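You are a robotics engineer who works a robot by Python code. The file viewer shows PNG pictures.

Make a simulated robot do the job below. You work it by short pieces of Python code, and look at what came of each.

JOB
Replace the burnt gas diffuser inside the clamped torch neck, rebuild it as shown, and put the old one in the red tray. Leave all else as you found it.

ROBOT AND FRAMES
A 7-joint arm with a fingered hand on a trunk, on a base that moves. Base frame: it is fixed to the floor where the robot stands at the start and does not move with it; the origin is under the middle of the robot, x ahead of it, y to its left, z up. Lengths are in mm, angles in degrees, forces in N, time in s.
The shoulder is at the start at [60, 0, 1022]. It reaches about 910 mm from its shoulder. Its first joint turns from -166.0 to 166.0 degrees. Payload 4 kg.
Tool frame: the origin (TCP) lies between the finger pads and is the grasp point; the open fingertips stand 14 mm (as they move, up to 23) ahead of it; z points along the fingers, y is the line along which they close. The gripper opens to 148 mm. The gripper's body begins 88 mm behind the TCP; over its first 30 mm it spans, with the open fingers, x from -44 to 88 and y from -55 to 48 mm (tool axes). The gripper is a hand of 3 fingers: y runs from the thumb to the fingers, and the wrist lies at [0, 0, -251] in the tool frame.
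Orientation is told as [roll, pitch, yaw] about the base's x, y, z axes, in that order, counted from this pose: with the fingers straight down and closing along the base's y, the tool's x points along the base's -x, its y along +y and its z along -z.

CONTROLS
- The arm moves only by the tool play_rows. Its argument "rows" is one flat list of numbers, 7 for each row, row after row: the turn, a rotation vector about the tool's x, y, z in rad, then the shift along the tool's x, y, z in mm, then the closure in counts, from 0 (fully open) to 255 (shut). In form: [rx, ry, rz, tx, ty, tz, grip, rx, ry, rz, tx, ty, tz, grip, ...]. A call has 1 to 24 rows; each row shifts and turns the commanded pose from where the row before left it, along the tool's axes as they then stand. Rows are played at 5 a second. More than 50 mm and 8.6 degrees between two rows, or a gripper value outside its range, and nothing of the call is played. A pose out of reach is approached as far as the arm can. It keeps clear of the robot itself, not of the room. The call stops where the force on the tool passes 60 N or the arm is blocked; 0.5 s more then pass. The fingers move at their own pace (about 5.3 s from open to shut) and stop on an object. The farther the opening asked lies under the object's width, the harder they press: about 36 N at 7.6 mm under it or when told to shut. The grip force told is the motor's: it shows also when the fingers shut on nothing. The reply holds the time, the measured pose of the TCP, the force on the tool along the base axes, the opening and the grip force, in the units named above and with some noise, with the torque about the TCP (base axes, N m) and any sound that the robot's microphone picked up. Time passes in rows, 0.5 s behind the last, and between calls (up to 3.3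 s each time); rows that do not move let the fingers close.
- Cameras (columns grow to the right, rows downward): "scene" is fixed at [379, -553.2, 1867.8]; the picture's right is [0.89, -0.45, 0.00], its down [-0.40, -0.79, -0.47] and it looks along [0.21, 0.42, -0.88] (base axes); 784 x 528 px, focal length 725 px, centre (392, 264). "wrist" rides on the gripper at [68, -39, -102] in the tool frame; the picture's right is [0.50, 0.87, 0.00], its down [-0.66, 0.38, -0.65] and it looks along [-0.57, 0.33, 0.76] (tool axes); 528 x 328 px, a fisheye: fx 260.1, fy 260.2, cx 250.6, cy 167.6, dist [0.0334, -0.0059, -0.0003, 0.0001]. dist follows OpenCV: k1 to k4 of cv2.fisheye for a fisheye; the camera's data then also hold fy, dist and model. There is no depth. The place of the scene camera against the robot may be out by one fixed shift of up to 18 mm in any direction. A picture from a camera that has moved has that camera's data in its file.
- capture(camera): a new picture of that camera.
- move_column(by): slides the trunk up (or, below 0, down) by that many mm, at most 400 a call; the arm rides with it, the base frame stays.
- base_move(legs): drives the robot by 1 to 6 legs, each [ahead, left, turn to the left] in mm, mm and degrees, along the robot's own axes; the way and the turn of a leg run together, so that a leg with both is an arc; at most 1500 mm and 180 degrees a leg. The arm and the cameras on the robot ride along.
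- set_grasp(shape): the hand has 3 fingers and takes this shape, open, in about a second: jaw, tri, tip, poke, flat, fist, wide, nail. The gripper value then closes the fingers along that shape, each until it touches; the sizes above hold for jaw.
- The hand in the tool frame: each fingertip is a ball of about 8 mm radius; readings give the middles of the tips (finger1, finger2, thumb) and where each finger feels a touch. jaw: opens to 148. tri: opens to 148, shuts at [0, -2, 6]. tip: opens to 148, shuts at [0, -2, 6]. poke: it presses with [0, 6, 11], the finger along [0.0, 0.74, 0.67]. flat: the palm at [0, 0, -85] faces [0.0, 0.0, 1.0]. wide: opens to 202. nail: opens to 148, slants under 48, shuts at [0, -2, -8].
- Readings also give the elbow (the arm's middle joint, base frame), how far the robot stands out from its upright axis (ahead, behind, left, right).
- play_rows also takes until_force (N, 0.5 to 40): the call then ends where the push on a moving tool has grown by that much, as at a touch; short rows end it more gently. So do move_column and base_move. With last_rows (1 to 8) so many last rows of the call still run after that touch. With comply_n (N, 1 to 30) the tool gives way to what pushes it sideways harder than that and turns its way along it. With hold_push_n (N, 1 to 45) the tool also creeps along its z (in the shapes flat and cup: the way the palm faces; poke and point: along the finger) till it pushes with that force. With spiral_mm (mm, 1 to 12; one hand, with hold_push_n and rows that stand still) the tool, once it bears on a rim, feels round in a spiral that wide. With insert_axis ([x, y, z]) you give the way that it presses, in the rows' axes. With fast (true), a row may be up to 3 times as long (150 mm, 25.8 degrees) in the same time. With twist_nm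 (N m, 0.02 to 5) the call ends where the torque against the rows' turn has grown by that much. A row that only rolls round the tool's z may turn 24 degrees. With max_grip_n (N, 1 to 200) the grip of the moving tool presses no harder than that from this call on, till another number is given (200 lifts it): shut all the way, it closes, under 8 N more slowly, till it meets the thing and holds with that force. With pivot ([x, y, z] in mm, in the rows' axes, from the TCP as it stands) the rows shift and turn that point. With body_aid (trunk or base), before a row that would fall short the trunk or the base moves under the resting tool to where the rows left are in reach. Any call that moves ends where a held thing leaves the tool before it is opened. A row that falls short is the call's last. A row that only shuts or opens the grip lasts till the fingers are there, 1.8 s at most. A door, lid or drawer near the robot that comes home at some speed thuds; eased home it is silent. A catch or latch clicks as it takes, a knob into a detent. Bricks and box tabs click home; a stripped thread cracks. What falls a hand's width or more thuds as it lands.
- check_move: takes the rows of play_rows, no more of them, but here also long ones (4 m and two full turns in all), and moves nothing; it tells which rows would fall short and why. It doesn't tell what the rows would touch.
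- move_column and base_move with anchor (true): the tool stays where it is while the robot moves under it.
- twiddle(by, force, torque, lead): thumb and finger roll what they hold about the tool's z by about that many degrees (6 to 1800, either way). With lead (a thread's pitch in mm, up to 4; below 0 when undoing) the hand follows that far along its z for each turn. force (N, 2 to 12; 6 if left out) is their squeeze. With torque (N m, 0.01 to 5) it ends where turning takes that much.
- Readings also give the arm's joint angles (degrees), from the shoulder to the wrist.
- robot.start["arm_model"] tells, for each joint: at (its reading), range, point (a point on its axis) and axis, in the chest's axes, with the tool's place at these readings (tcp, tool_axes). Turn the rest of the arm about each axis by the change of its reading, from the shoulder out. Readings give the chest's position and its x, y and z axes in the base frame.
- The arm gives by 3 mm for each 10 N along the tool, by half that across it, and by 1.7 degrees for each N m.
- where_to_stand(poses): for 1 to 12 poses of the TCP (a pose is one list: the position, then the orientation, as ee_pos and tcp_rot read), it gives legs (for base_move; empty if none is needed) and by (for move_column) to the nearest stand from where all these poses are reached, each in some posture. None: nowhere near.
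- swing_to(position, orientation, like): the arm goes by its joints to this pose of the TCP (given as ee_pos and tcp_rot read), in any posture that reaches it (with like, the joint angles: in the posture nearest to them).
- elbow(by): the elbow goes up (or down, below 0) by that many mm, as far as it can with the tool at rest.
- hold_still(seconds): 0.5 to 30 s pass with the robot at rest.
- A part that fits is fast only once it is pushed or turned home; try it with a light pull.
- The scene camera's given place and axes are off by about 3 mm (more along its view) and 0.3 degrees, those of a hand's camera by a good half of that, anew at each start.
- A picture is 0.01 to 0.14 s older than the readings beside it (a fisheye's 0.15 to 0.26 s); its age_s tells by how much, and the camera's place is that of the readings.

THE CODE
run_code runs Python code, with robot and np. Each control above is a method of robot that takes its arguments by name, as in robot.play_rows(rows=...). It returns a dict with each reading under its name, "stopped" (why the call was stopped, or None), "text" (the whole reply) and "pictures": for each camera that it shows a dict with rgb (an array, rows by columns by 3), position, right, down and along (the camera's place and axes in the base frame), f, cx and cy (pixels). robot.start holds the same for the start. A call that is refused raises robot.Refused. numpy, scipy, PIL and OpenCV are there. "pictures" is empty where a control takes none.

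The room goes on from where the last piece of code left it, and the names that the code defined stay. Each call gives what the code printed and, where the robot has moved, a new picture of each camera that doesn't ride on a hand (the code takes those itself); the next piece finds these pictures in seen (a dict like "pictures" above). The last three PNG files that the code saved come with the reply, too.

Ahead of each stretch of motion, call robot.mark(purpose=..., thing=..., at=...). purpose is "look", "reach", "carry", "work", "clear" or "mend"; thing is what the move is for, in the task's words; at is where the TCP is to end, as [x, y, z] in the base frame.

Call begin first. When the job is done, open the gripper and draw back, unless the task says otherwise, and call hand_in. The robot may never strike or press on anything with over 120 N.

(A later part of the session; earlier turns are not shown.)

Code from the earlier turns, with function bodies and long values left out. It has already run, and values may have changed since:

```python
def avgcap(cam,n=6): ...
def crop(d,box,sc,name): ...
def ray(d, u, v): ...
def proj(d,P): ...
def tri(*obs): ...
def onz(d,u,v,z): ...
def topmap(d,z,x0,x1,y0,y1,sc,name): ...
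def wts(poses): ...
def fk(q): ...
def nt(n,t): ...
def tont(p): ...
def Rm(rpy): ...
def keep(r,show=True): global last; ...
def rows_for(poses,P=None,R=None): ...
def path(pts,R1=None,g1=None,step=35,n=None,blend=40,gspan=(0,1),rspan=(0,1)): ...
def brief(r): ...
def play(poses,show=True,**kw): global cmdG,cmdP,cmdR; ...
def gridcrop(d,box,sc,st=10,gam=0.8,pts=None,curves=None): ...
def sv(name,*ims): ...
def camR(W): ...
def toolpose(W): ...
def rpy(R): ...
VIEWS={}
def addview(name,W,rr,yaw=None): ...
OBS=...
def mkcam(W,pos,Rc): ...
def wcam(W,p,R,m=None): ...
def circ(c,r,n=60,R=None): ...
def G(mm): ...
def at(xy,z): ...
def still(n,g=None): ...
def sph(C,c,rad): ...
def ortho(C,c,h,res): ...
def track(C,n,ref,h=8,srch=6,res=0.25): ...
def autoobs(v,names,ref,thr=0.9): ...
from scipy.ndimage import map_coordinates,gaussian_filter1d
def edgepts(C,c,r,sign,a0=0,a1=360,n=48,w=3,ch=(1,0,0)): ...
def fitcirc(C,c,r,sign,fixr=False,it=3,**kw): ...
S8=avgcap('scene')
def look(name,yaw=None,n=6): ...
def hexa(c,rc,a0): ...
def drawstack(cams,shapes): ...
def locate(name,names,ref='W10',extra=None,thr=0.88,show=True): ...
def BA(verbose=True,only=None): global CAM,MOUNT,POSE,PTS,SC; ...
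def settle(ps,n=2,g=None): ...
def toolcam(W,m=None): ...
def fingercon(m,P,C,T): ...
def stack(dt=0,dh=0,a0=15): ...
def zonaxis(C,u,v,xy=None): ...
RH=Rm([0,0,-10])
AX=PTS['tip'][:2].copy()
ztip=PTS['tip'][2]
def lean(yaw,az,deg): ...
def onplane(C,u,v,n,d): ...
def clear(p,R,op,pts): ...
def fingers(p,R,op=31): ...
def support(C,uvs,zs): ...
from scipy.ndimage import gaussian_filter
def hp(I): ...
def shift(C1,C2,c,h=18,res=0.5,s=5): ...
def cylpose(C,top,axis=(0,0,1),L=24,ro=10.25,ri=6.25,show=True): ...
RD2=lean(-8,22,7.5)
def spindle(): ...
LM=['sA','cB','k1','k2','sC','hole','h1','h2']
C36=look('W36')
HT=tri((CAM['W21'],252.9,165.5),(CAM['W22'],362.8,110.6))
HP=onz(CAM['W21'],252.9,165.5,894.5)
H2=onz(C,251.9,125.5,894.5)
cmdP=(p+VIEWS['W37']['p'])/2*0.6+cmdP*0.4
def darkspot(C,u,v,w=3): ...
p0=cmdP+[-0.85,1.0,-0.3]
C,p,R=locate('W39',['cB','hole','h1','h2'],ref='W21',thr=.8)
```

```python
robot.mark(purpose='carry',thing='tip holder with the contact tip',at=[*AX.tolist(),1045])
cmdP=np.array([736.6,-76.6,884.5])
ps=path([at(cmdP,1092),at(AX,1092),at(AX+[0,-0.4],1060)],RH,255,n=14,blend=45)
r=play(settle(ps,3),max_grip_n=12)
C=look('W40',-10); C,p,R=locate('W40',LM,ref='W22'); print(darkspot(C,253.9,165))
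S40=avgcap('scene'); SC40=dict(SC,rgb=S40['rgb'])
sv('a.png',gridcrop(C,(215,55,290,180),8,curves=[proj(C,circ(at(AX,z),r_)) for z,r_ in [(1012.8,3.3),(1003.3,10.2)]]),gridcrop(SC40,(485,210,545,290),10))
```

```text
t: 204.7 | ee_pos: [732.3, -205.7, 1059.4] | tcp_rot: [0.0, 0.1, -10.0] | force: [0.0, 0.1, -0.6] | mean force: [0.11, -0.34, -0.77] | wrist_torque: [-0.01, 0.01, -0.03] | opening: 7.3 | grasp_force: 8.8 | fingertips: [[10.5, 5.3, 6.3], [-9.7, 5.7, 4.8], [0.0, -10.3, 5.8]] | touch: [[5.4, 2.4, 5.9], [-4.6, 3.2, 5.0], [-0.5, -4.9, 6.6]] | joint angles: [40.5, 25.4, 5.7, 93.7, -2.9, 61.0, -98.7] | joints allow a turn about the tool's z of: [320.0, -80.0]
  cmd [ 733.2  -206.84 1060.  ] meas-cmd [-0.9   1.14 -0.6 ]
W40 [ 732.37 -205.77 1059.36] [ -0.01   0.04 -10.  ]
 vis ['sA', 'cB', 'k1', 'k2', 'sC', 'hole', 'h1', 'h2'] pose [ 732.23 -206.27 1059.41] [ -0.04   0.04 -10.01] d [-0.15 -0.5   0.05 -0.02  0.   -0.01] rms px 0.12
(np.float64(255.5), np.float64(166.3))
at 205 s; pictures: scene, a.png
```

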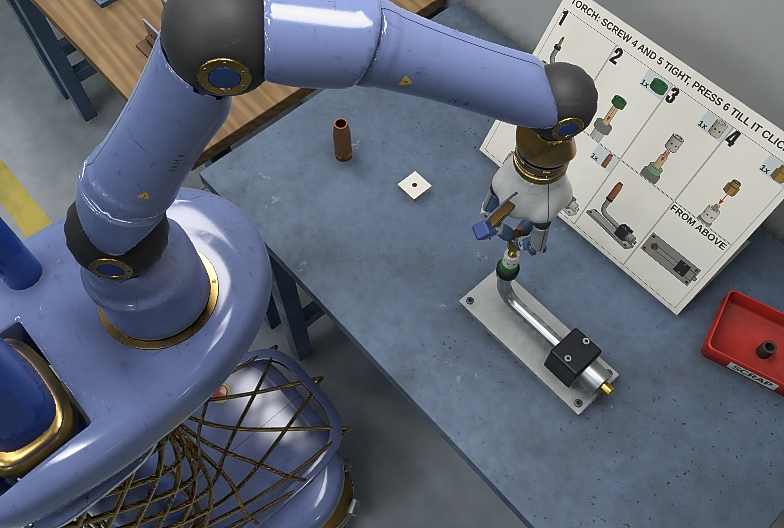

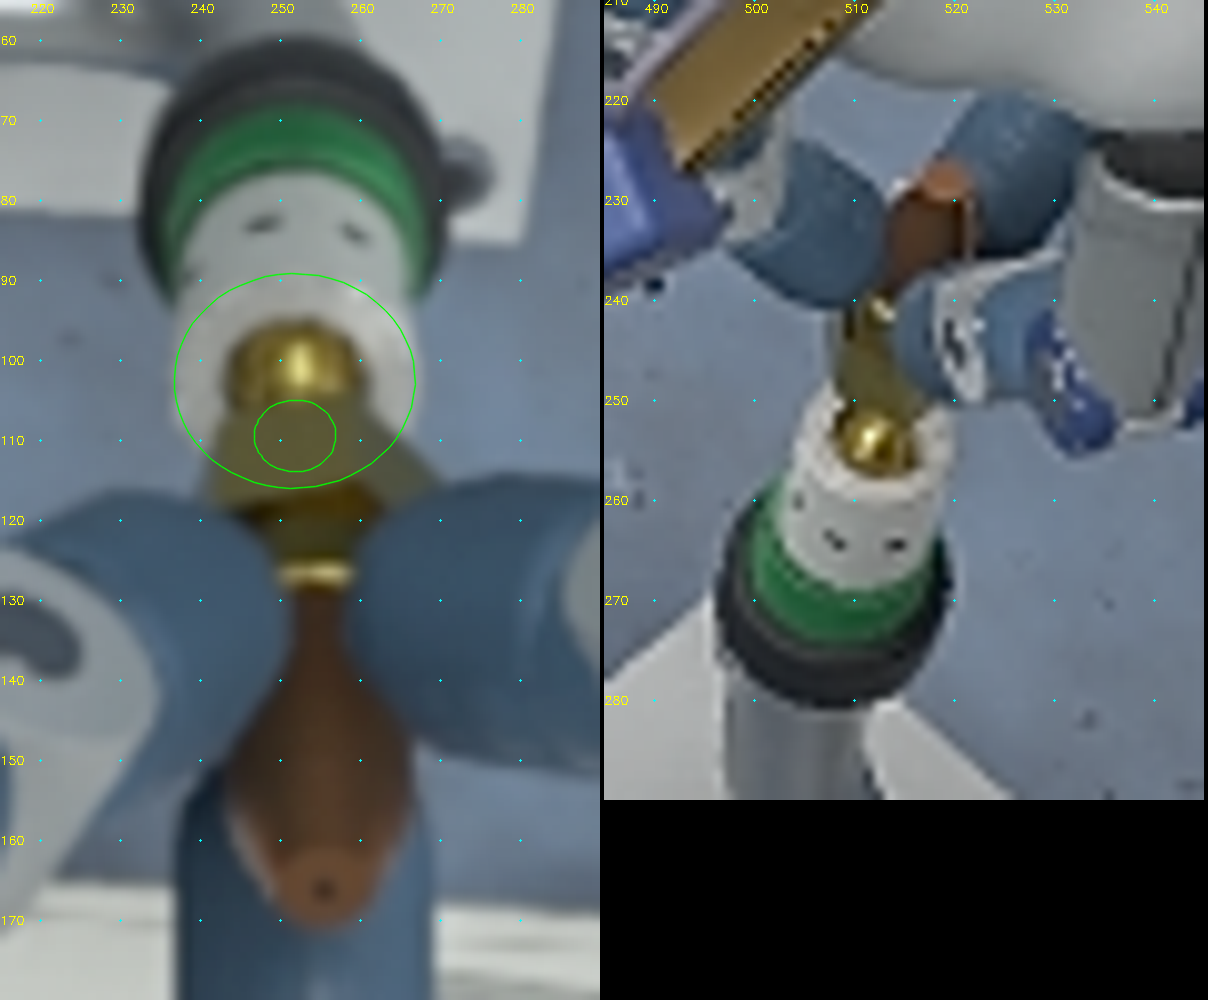

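```python
print(tri((C,255.5,166.3),(SC40,518.8,227.7)))
p0=cmdP+[0.8,-0.8,0]
r=play(settle([(p0-[0,0,d],RH,255) for d in [2,5,7,8]],3))
C=look('W41',-10); C,p,R=locate('W41',LM,ref='W22'); uv=darkspot(C,253.9,165); print(uv, 'want',AX-[0.14,0.62])
S41=avgcap('scene'); SC41=dict(SC,rgb=S41['rgb'])
dz=p[2]+10.8-ztip
a0=49
def piece(xy,zt_,a0): return [circ(at(xy,zt_),3.1)]+[hexa(at(xy,zt_+d),9.9,a0) for d in [-33,-46]]
sv('a.png',gridcrop(C,(225,75,280,180),9,curves=[proj(C,s) for s in piece(AX,ztip+dz,a0)]),gridcrop(CAM['W21'],(225,75,280,180),9,curves=[proj(CAM['W21'],s) for s in piece(HP,894.5,a0)]),gridcrop(SC41,(495,215,535,280),12,curves=[proj(SC41,s) for s in piece(AX,ztip+dz,a0)]))
```

```text
(array([ 731.33, -205.47, 1071.19]), [0.23, 0.23])
t: 206.2 | ee_pos: [734.0, -206.9, 1052.9] | tcp_rot: [0.0, 0.2, -10.0] | force: [0.6, -0.3, -1.4] | mean force: [0.03, -0.25, -0.87] | wrist_torque: [0.02, 0.03, 0.01] | opening: 7.3 | grasp_force: 8.6 | fingertips: [[10.5, 5.3, 6.3], [-9.7, 5.7, 4.8], [0.0, -10.3, 5.8]] | touch: [[5.9, 3.0, 4.9], [-4.9, 2.6, 5.1], [0.5, -5.1, 6.1]] | joint angles: [40.5, 26.2, 5.6, 93.9, -3.0, 60.1, -98.7] | joints allow a turn about the tool's z of: [320.0, -120.0]
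  cmd [ 734.   -207.64 1052.  ] meas-cmd [0.   0.74 0.9 ]
W41 [ 733.96 -206.78 1052.95] [ -0.     0.06 -10.  ]
 vis ['sA', 'cB', 'k1', 'k2', 'sC', 'hole', 'h1', 'h2'] pose [ 733.31 -207.53 1052.2 ] [ -0.06   0.07 -10.02] d [-0.65 -0.75 -0.75 -0.05  0.02 -0.01] rms px 0.15
(np.float64(255.5), np.float64(166.3)) want [ 733.06 -207.06]
at 206 s; pictures: scene, a.png
```

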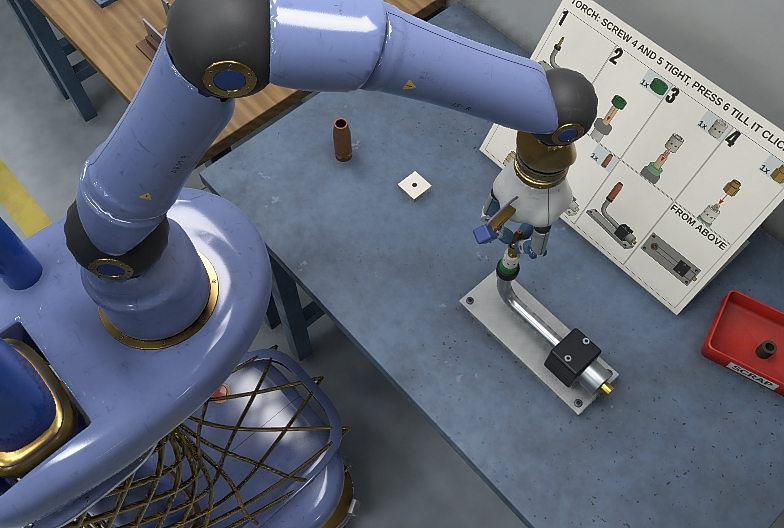

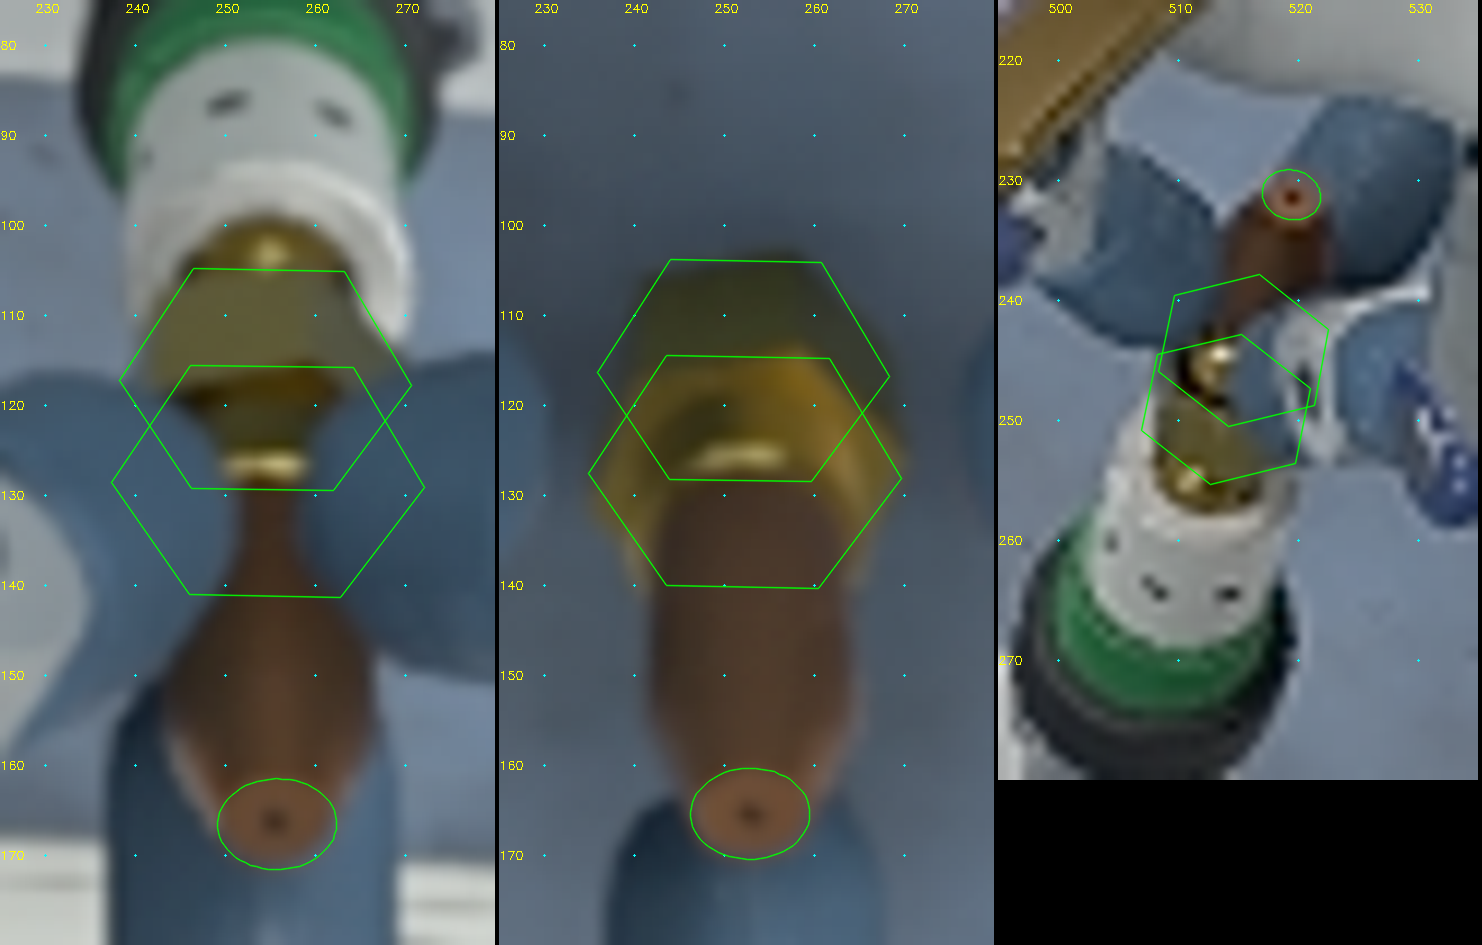

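```python
p0=cmdP+[-0.1,0.15,0]
r=play([(p0-[0,0,d],RH,255) for d in np.arange(1,11.5,0.8)],until_force=2.5)
C=look('W42',-10); C,p,R=locate('W42',LM,ref='W22'); uv=darkspot(C,254.5,166.5,4); zz=zonaxis(C,*uv); print(uv,zz,zz[0]-ztip)
S42=avgcap('scene'); SC42=dict(SC,rgb=S42['rgb']); a0=39
sv('a.png',gridcrop(C,(225,75,280,180),9),gridcrop(C,(225,75,280,180),9,curves=[proj(C,s) for s in piece(AX,zz[0],a0)]),gridcrop(SC42,(495,215,535,280),12,curves=[proj(SC42,s) for s in piece(AX,zz[0],a0)[:1]]))
```

```text
STOPPED stopped in row 12: the force on the tool changed by as much as was asked; the commanded pose now lies on the row's line, as far along as the tool got
t: 209.2 | ee_pos: [732.7, -206.2, 1043.6] | tcp_rot: [0.0, 0.1, -10.0] | force: [-1.4, 0.5, 1.0] | wrist_torque: [-0.01, 0.03, -0.01] | opening: 7.0 | grasp_force: 10.4 | fingertips: [[9.0, 5.7, 4.8], [-10.3, 5.0, 5.5], [0.0, -10.3, 5.8]] | touch: [[4.9, 2.5, 5.0], [-5.0, 3.6, 5.2], [0.5, -4.5, 5.7]] | joint angles: [40.5, 26.6, 5.6, 94.7, -3.1, 58.8, -98.7] | joints allow a turn about the tool's z of: [320.0, -120.0] | stopped in row 12: the force on the tool changed by as much as was asked; the commanded pose now lies on the row's line, as far along as the tool got
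  cmd [ 733.9  -207.49 1040.6 ] meas-cmd [-1.2   1.29  3.  ]
W42 [ 732.95 -206.43 1044.21] [-0.02  0.04 -9.97]
 vis ['sA', 'cB', 'k1', 'k2', 'sC', 'hole', 'h1', 'h2'] pose [ 732.71 -207.07 1044.32] [ -0.06   0.04 -10.01] d [-0.24 -0.64  0.11 -0.04  0.01 -0.03] rms px 0.15
(np.float64(254.70000000000002), np.float64(167.0)) (np.float64(1054.881468881206), np.float64(0.1329989679276994)) 5.266678783156522
at 209 s; pictures: scene, a.png
```

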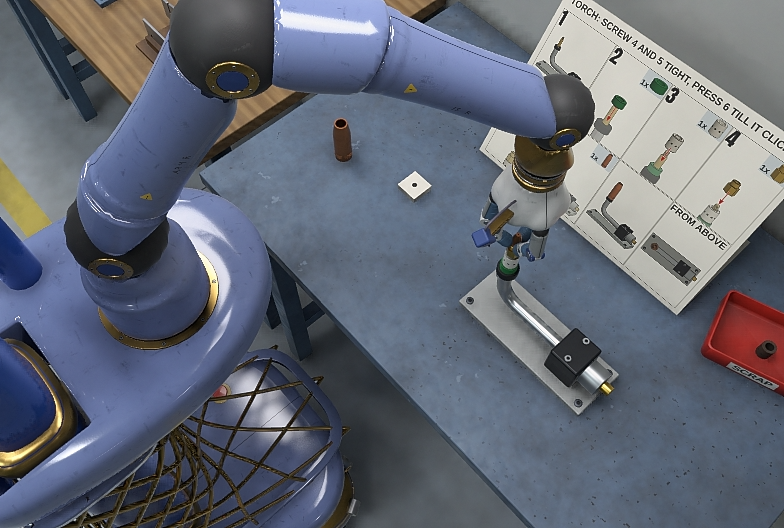

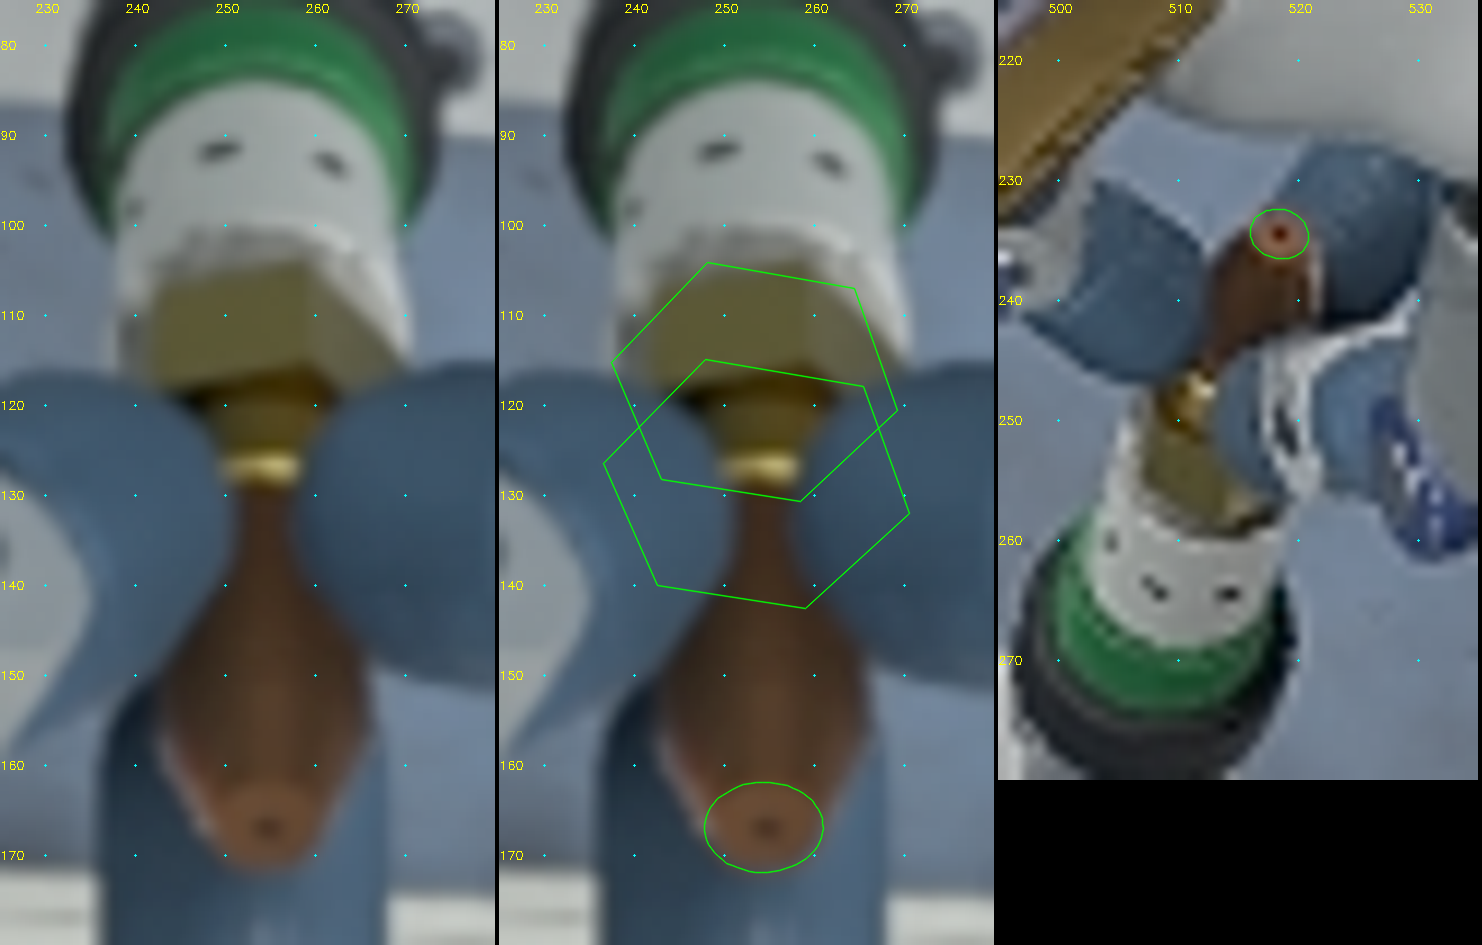

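```python
robot.mark(purpose='work',thing='tip holder with the contact tip',at=[*AX.tolist(),1039])
r=keep(robot.twiddle(by=720,force=10,lead=1.25),False); brief(r)
def check(name):
    C=look(name); yaw=rpy(VIEWS[name]['R'])[2]
    ref=min([('W22',-10),('W11',-90),('W18',71)],key=lambda x:abs((x[1]-yaw+180)%360-180))[0]
    names=[n for n in OBS[ref] if n in PTS and n not in('tip','noz')]
    C,p,R=locate(name,names,ref=ref)
    g=proj(C,at(AX,p[2]+10.5))[0]; uv=darkspot(C,*g,3.5); zz=zonaxis(C,*uv); print('tip px',np.round(uv,1),'above first height %.2f, off axis %.2f'%(zz[0]-ztip,zz[1]),'axis-hand',AX-p[:2])
    S=avgcap('scene'); SCx=dict(SC,rgb=S['rgb'])
    sv('a.png',gridcrop(C,(225,70,280,180),9),gridcrop(C,(225,70,280,180),9,curves=[proj(C,s) for s in piece(AX,zz[0],15)]),gridcrop(SCx,(495,215,535,280),12,curves=[proj(SCx,s) for s in piece(AX,zz[0],a0)[:1]]))
    return C,p,R,zz[0]
C,p,R,zz=check('W43')
```

```text
t: 243.2 | ee_pos: [732.7, -206.1, 1040.3] | tcp_rot: [-0.3, -0.4, 169.6] | force: [-0.2, -1.0, -0.1] | mean force: [0.15, 0.22, -0.59] | wrist_torque: [-0.07, 0.03, 0.03] | opening: 12.7 | grasp_force: 0.1 | fingertips: [[13.3, 7.4, 6.2], [-13.3, 7.5, 6.0], [-1.1, -15.2, 5.4]] | joint angles: [14.6, 29.8, -29.5, 94.5, 16.6, 60.5, 66.6] | fingers rolled: 720.0 | strokes: 5
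W43 [ 733.31 -205.97 1040.28] [ -0.32  -0.35 169.61]
 vis ['sA', 'sB', 'cA', 'cB'] pose [ 733.7  -206.1  1040.69] [ -0.32  -0.34 169.62] d [ 0.39 -0.13  0.4  -0.   -0.01  0.01] rms px 0.15
tip px [253.2 169.1] above first height 3.21, off axis 0.19 axis-hand [-0.5  -0.33]
at 243 s; pictures: scene, a.png
```

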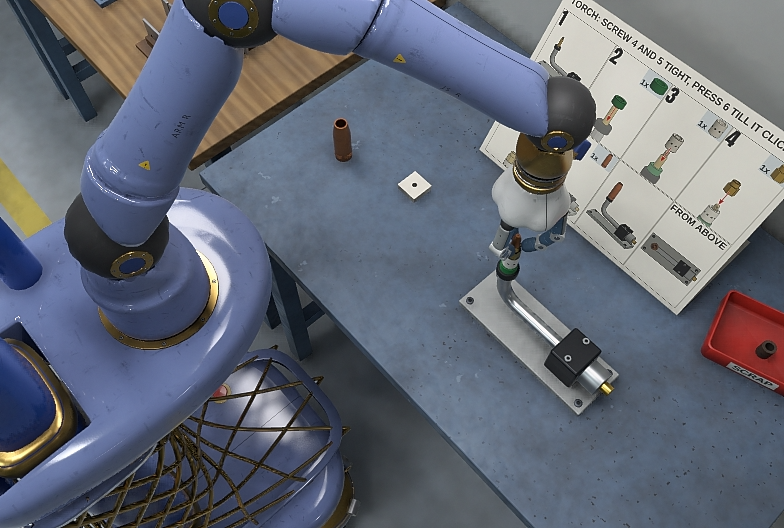

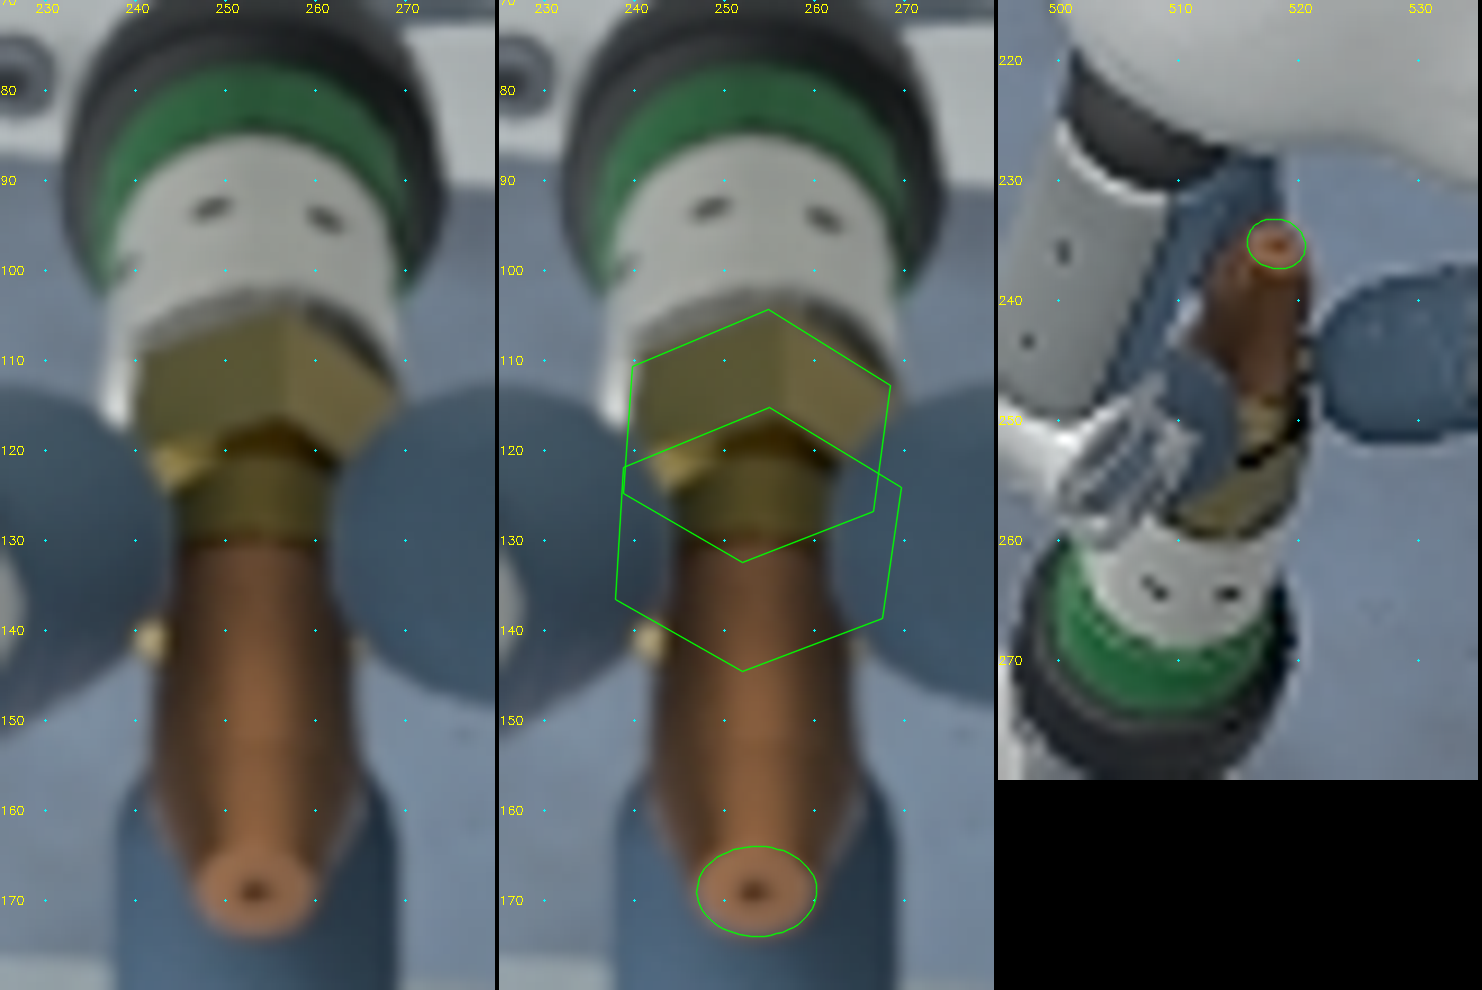

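```python
cmdP=p.copy(); cmdR=R; cmdG=G(14)
r=play([(at(AX,p[2]+2.3),Rm([0,0,169.6]),G(14))],show=False)
r=keep(robot.twiddle(by=1260,force=10,lead=1.2),False); brief(r)
C,p,R,zz=check('W44')
```

```text
t: 306.1 | ee_pos: [735.1, -208.2, 1037.0] | tcp_rot: [0.6, 0.0, 49.0] | force: [0.0, -0.8, 0.2] | mean force: [3.89, 1.04, -1.41] | wrist_torque: [-0.01, 0.01, -0.02] | opening: 15.1 | grasp_force: 0.1 | fingertips: [[14.3, 6.6, 5.3], [-13.4, 7.9, 6.2], [-0.4, -16.3, 6.1]] | touch: [[8.0, 5.1, 9.3], -, -] | joint angles: [-3.0, 40.4, -57.7, 94.1, 36.6, 66.9, 172.5] | fingers rolled: 841.0 | strokes: 9
W44 [ 735.51 -207.01 1037.38] [ 0.53  0.05 48.98]
 vis ['sA', 'cA'] pose [ 736.   -207.04 1037.33] [ 0.52  0.04 48.97] d [ 0.49 -0.03 -0.05 -0.   -0.02 -0.  ] rms px 0.04
tip px [260.5 169.4] above first height 0.64, off axis 0.24 axis-hand [-2.8   0.61]
at 306 s; pictures: scene, a.png
```

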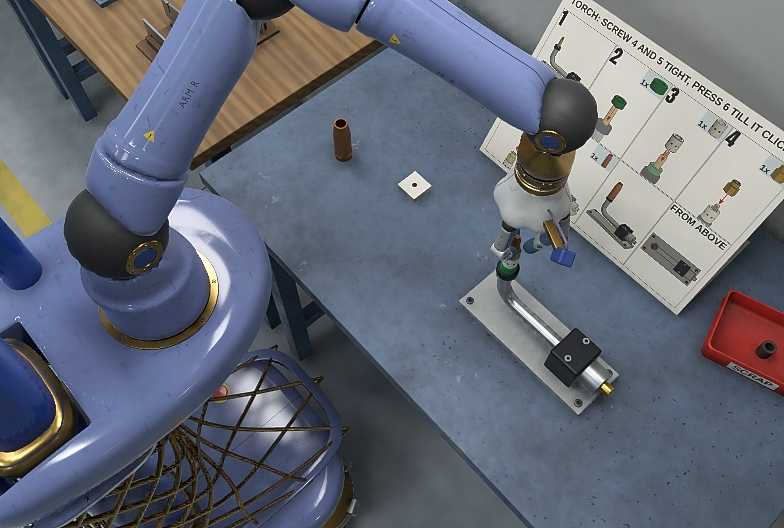

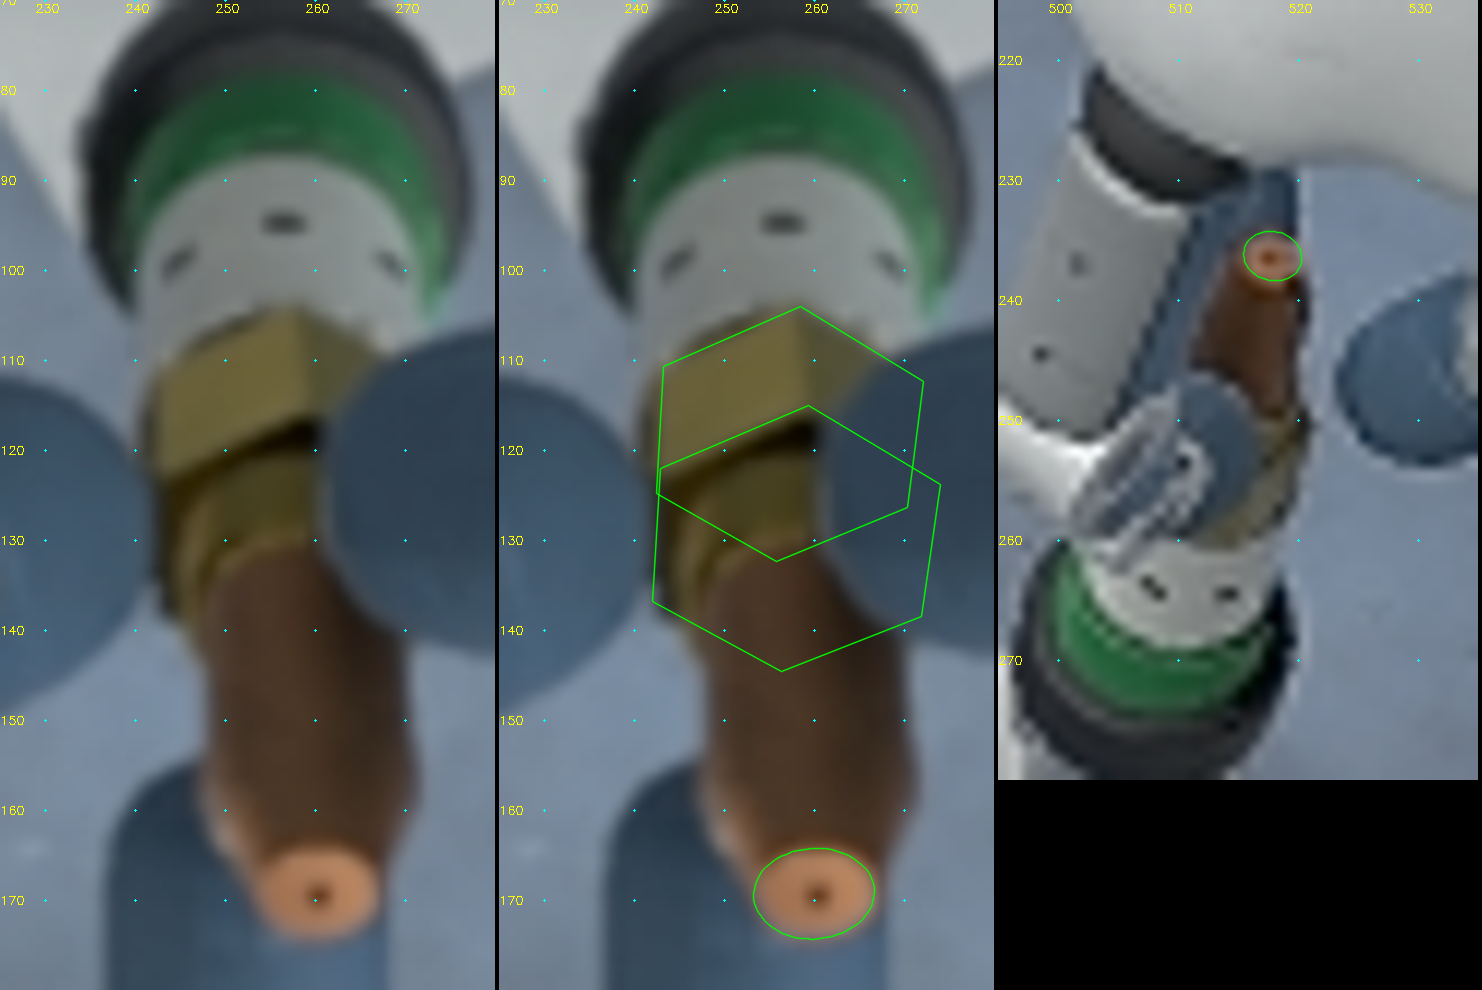

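```python
print(last['text']); print(last['stopped'])
Sx=avgcap('scene',12); SCx=dict(SC,rgb=Sx['rgb'])
for nm,c_ in [('start',SC),('nozzle off',dict(SC,rgb=S8['rgb'])),('now',SCx)]:
    uv=darkspot(c_,517.7,236.5,1.2); print(nm,uv,zonaxis(c_,*uv)[0]-ztip)
sv('w.png',gridcrop(C,(0,0,528,328),2.5,st=50))
```

```text
t: 306.1
ee_pos: [735.1, -208.2, 1037.0]
tcp_rot: [0.6, 0.0, 49.0]
force: [0.0, -0.8, 0.2]
mean force: [3.89, 1.04, -1.41]
wrist_torque: [-0.01, 0.01, -0.02]
opening: 15.1
grasp_force: 0.1
shape: tip
fingertips: [[14.3, 6.6, 5.3], [-13.4, 7.9, 6.2], [-0.4, -16.3, 6.1]]
touch: [[8.0, 5.1, 9.3], -, -]
joint angles: [-3.0, 40.4, -57.7, 94.1, 36.6, 66.9, 172.5]
elbow: [518.3, 7.6, 1392.6]
trunk travel left (down, up): [-582.0, 8.0]
robot x, y, heading: [231.4, -49.0, 15.5]
stands out: [500.0, 350.0, 338.0, 384.0]
chest position: [227.6, -51.3, 1145.3]
chest axes: [[0.9646, 0.2638, 0.0], [-0.2638, 0.9646, 0.0], [0.0, 0.0, 1.0]]
fingers rolled: 841.0
strokes: 9
None
start (np.float64(516.5), np.float64(237.6)) -3.2441383553941705
nozzle off (np.float64(518.8000000000001), np.float64(235.3)) 3.6557986784123386
now (np.float64(518.8000000000001), np.float64(235.3)) 3.6557986784123386
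at 306 s; pictures: w.png
```

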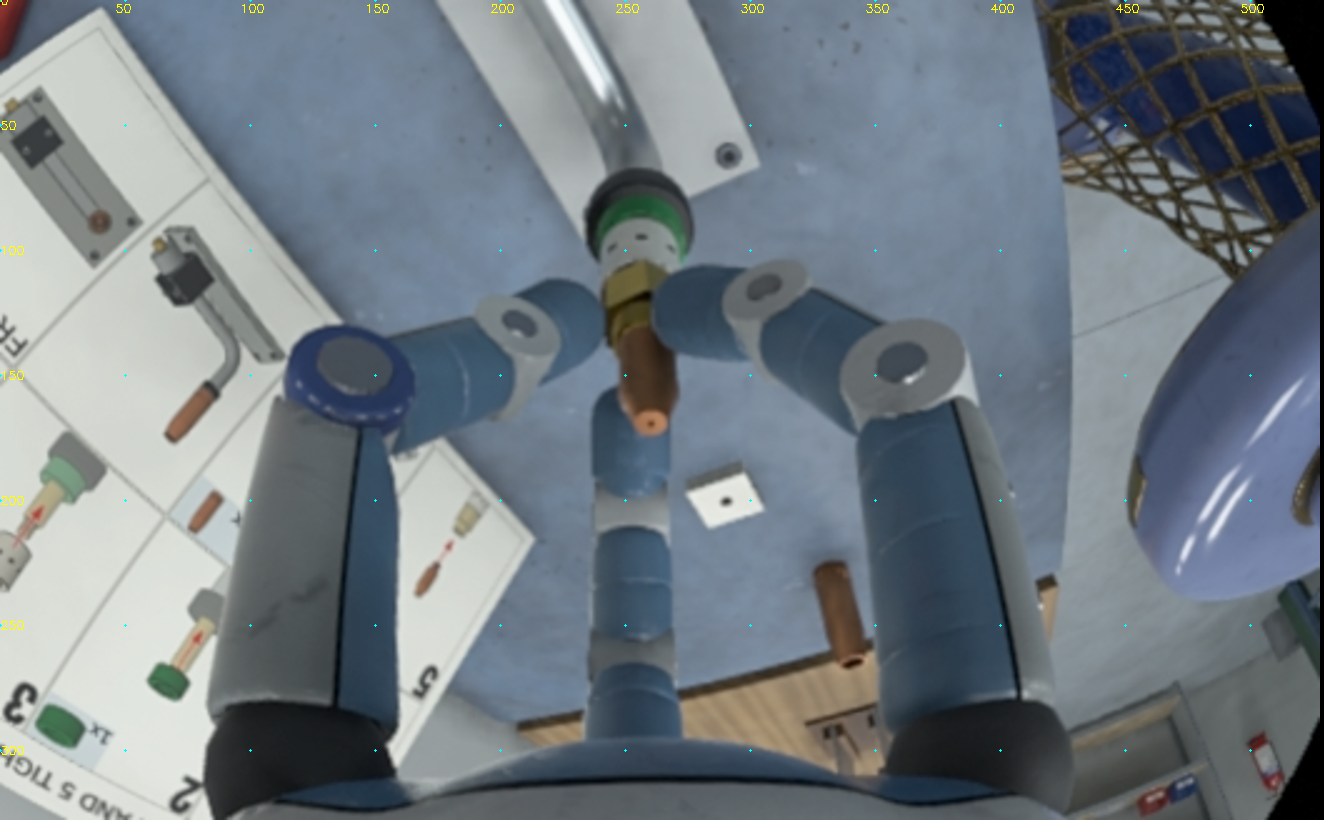

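```python
cmdP=(p+VIEWS['W44']['p'])/2; cmdR=R; cmdG=G(15)
P1=at(AX,1041.3)
ps=[(P1,Rm([0,0,49]),G(21))]+[(P1,Rm([0,0,49+a]),G(21)) for a in np.cumsum([6,14,22,23,23,23,23,23,23,22,13,6])]
r=play(settle(ps,2,G(17)))
C,p,R,zz=check('W45')
```

```text
t: 309.7 | ee_pos: [734.2, -205.8, 1041.4] | tcp_rot: [0.1, 0.0, -89.9] | force: [-0.1, 0.0, -0.4] | mean force: [-0.11, 0.02, 0.19] | wrist_torque: [-0.03, 0.03, -0.01] | opening: 17.0 | grasp_force: 0.2 | fingertips: [[13.7, 8.0, 5.9], [-13.4, 7.9, 6.2], [-0.4, -16.3, 6.1]] | joint angles: [26.8, 27.2, -12.5, 95.0, 6.8, 58.5, -26.4] | joints allow a turn about the tool's z of: [240.0, -200.0]
  cmd [ 733.2  -206.44 1041.3 ] meas-cmd [1.   0.64 0.1 ]
W45 [ 733.78 -206.35 1041.  ] [  0.1    0.05 -89.85]
 vis ['sA', 'sB', 'cB', 'k1'] pose [ 734.24 -205.85 1041.26] [  0.11   0.06 -89.85] d [ 0.46  0.5   0.26  0.01 -0.01  0.01] rms px 0.10
tip px [251.3 163.4] above first height 0.40, off axis 0.15 axis-hand [-1.04 -0.59]
at 310 s; pictures: scene, a.png
```

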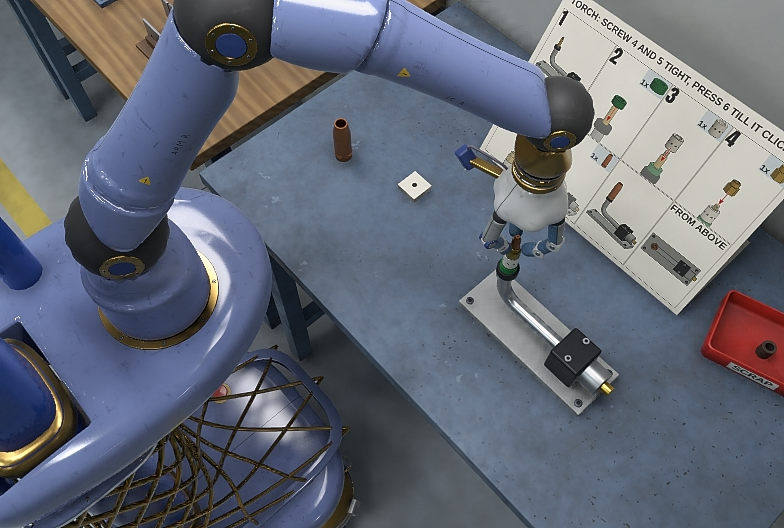

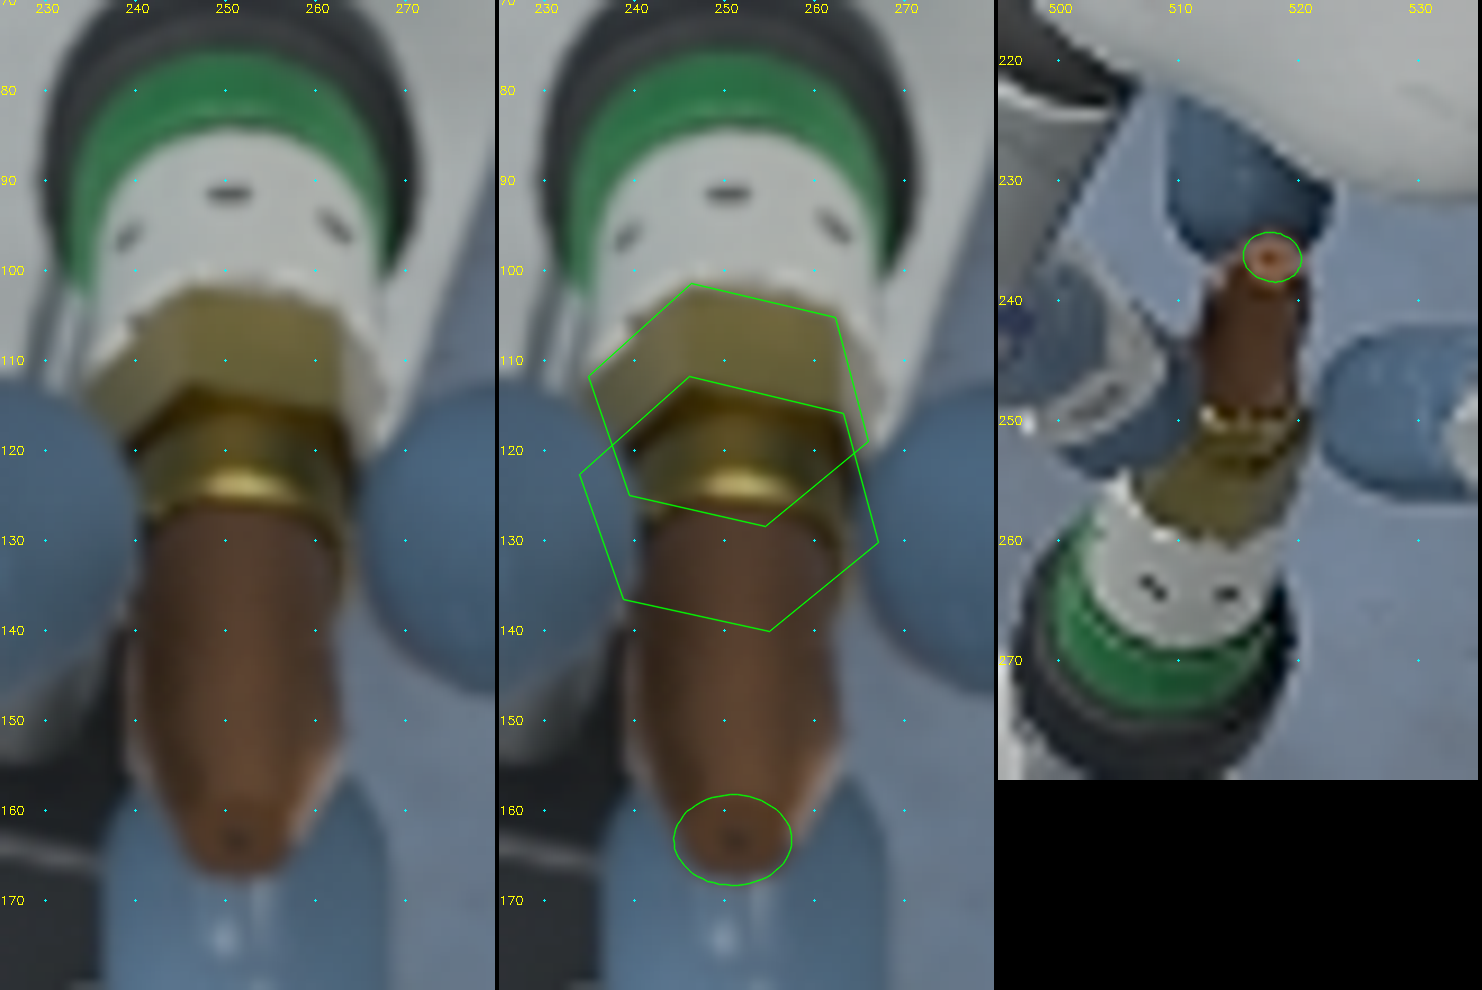

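```python
r=play([(cmdP+[-0.8,-0.4,0],cmdR,G(17))],show=False)
r=keep(robot.twiddle(by=360,force=10,lead=1.0),False); brief(r)
C,p,R,zz=check('W46')
```

```text
t: 348.9 | ee_pos: [735.9, -205.2, 1038.9] | tcp_rot: [-1.0, -0.6, 76.5] | force: [-0.1, 0.4, -0.8] | mean force: [1.2, 0.42, -0.62] | wrist_torque: [0.0, -0.03, -0.02] | opening: 13.4 | grasp_force: 0.1 | fingertips: [[14.9, 3.8, 5.3], [-12.5, 7.4, 5.4], [0.5, -10.9, 4.8]] | joint angles: [-0.2, 36.2, -51.7, 95.5, 32.2, 63.3, 147.9] | fingers rolled: 360.0 | strokes: 7
W46 [ 735.65 -204.93 1039.43] [-0.97 -0.57 76.49]
 vis ['sA', 'sB', 'cA', 'cB'] pose [ 735.57 -205.83 1039.13] [-0.98 -0.54 76.5 ] d [-0.08 -0.9  -0.3  -0.03  0.    0.01] rms px 0.09
tip px [259.2 167.2] above first height 0.88, off axis 0.42 axis-hand [-2.37 -0.6 ]
at 349 s; pictures: scene, a.png
```

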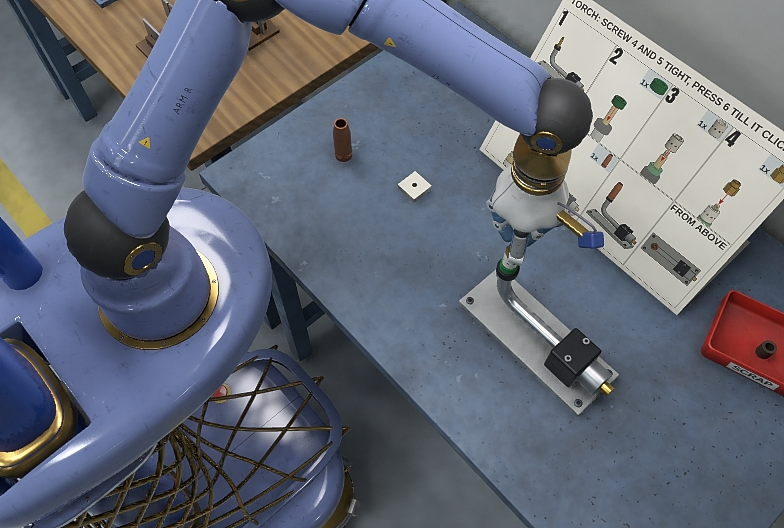

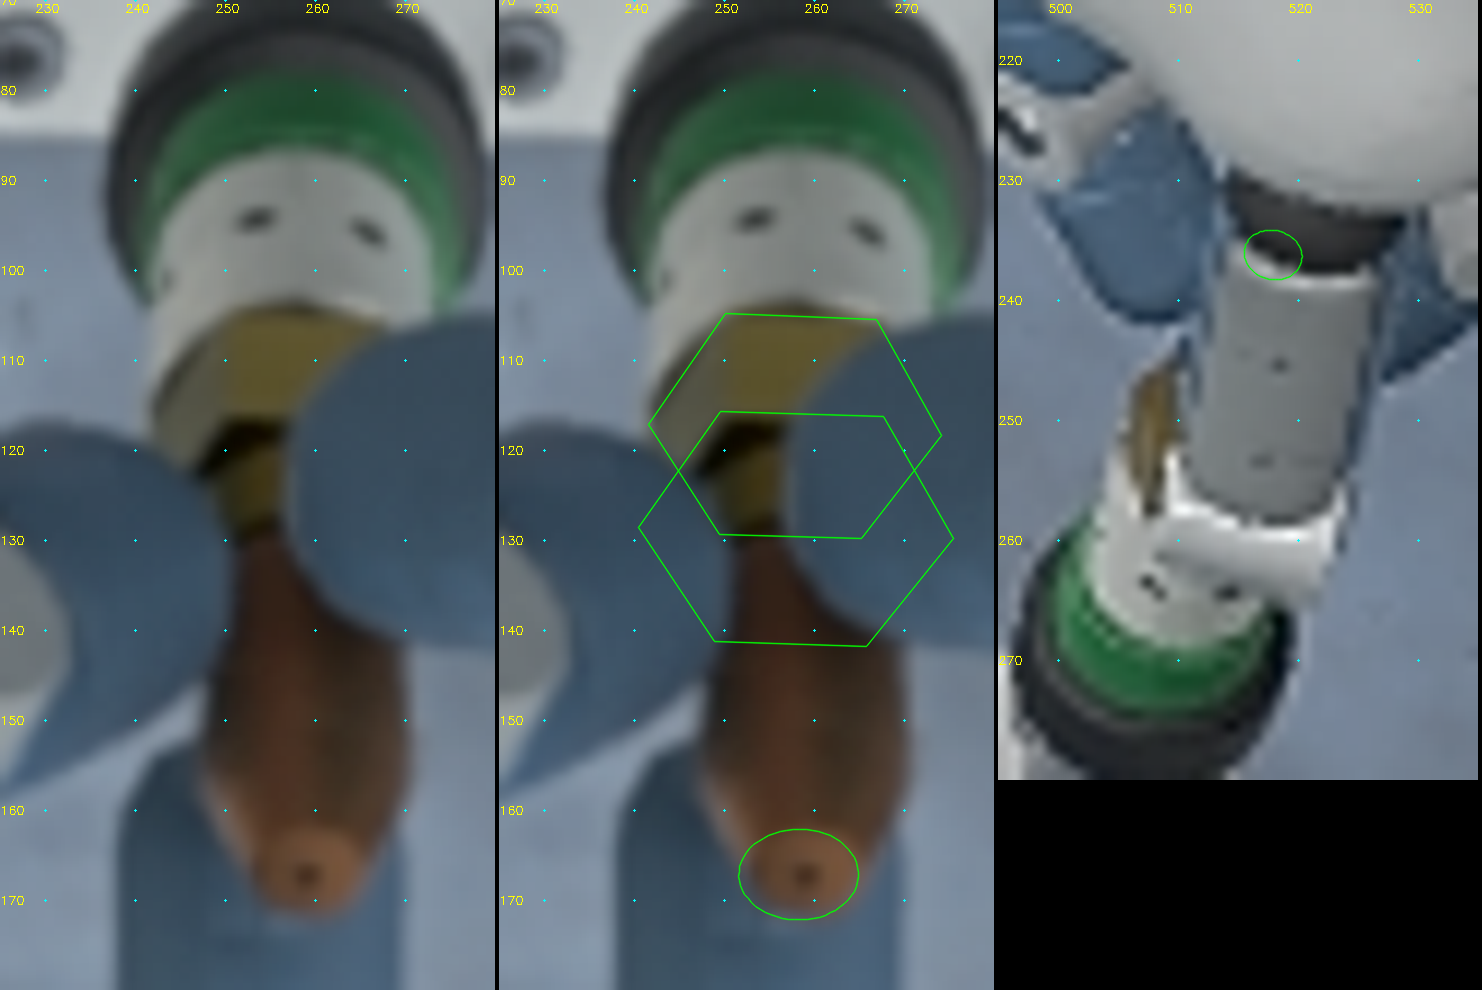

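```python
ims=[]
for nm in ['W12','W13','W45','W14','W15']:
    Cx,px,Rx=locate(nm,['sA','sB','cB','k1'],ref='W12',show=False)
    g={'W14':1.5,'W15':4}.get(nm,0)
    uv=darkspot(Cx,*proj(Cx,at(AX,ztip+g))[0],2.5)
    cg=fitcirc(Cx,at(AX,ztip-82.5),12.2,-1,fixr=True,a0=50,a1=190,w=2.5,ch=(-1,1,0))[0]
    cc=fitcirc(Cx,at(AX,ztip-92),15.7,1,fixr=True,a0=40,a1=200,w=2.5,ch=(0,1,0))[0]
    I=gaussian_filter(Cx['rgb'].astype(float).sum(2),(0.6,2)); u0,v0=proj(Cx,at(AX+7*np.array([-.5,.866]),ztip+g-25))[0]; vv=np.arange(v0-3,v0+3,.05); vh=vv[np.argmax(map_coordinates(I,[vv-.5,vv*0+u0-.5],order=3))]
    print(nm,px,'tip %.2f'%(zonaxis(Cx,*uv)[0]-ztip),'holder rim %.2f'%(zonaxis(Cx,u0,vh,AX+7*np.array([-.5,.866]))[0]-ztip),'green',cg[:2]-AX,'collar',cc[:2]-AX)
    if nm in('W13','W45'): ims.append(gridcrop(Cx,(228,92,274,172),12,curves=[proj(Cx,s) for s in piece(AX,ztip,15)[:1]]))
sv('a.png',*ims)
```

```text
W12 [ 735.19 -205.71 1040.8 ] tip -0.15 holder rim -24.18 green [ 0.16 -0.35] collar [-0.48  0.75]
W13 [ 734.48 -206.67 1041.55] tip -0.22 holder rim -24.48 green [ 0.12 -0.26] collar [-0.55  0.79]
W45 [ 734.26 -205.85 1041.25] tip 0.45 holder rim -23.92 green [ 0.08 -0.32] collar [-0.34  0.74]
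W14 [ 732.56 -205.89 1041.73] tip 1.50 holder rim -22.79 green [ 0.28 -0.35] collar [-0.5   0.79]
W15 [ 733.33 -205.28 1043.71] tip 3.94 holder rim -20.30 green [ 0.4  -0.29] collar [-0.42  0.77]
at 349 s; pictures: a.png
```

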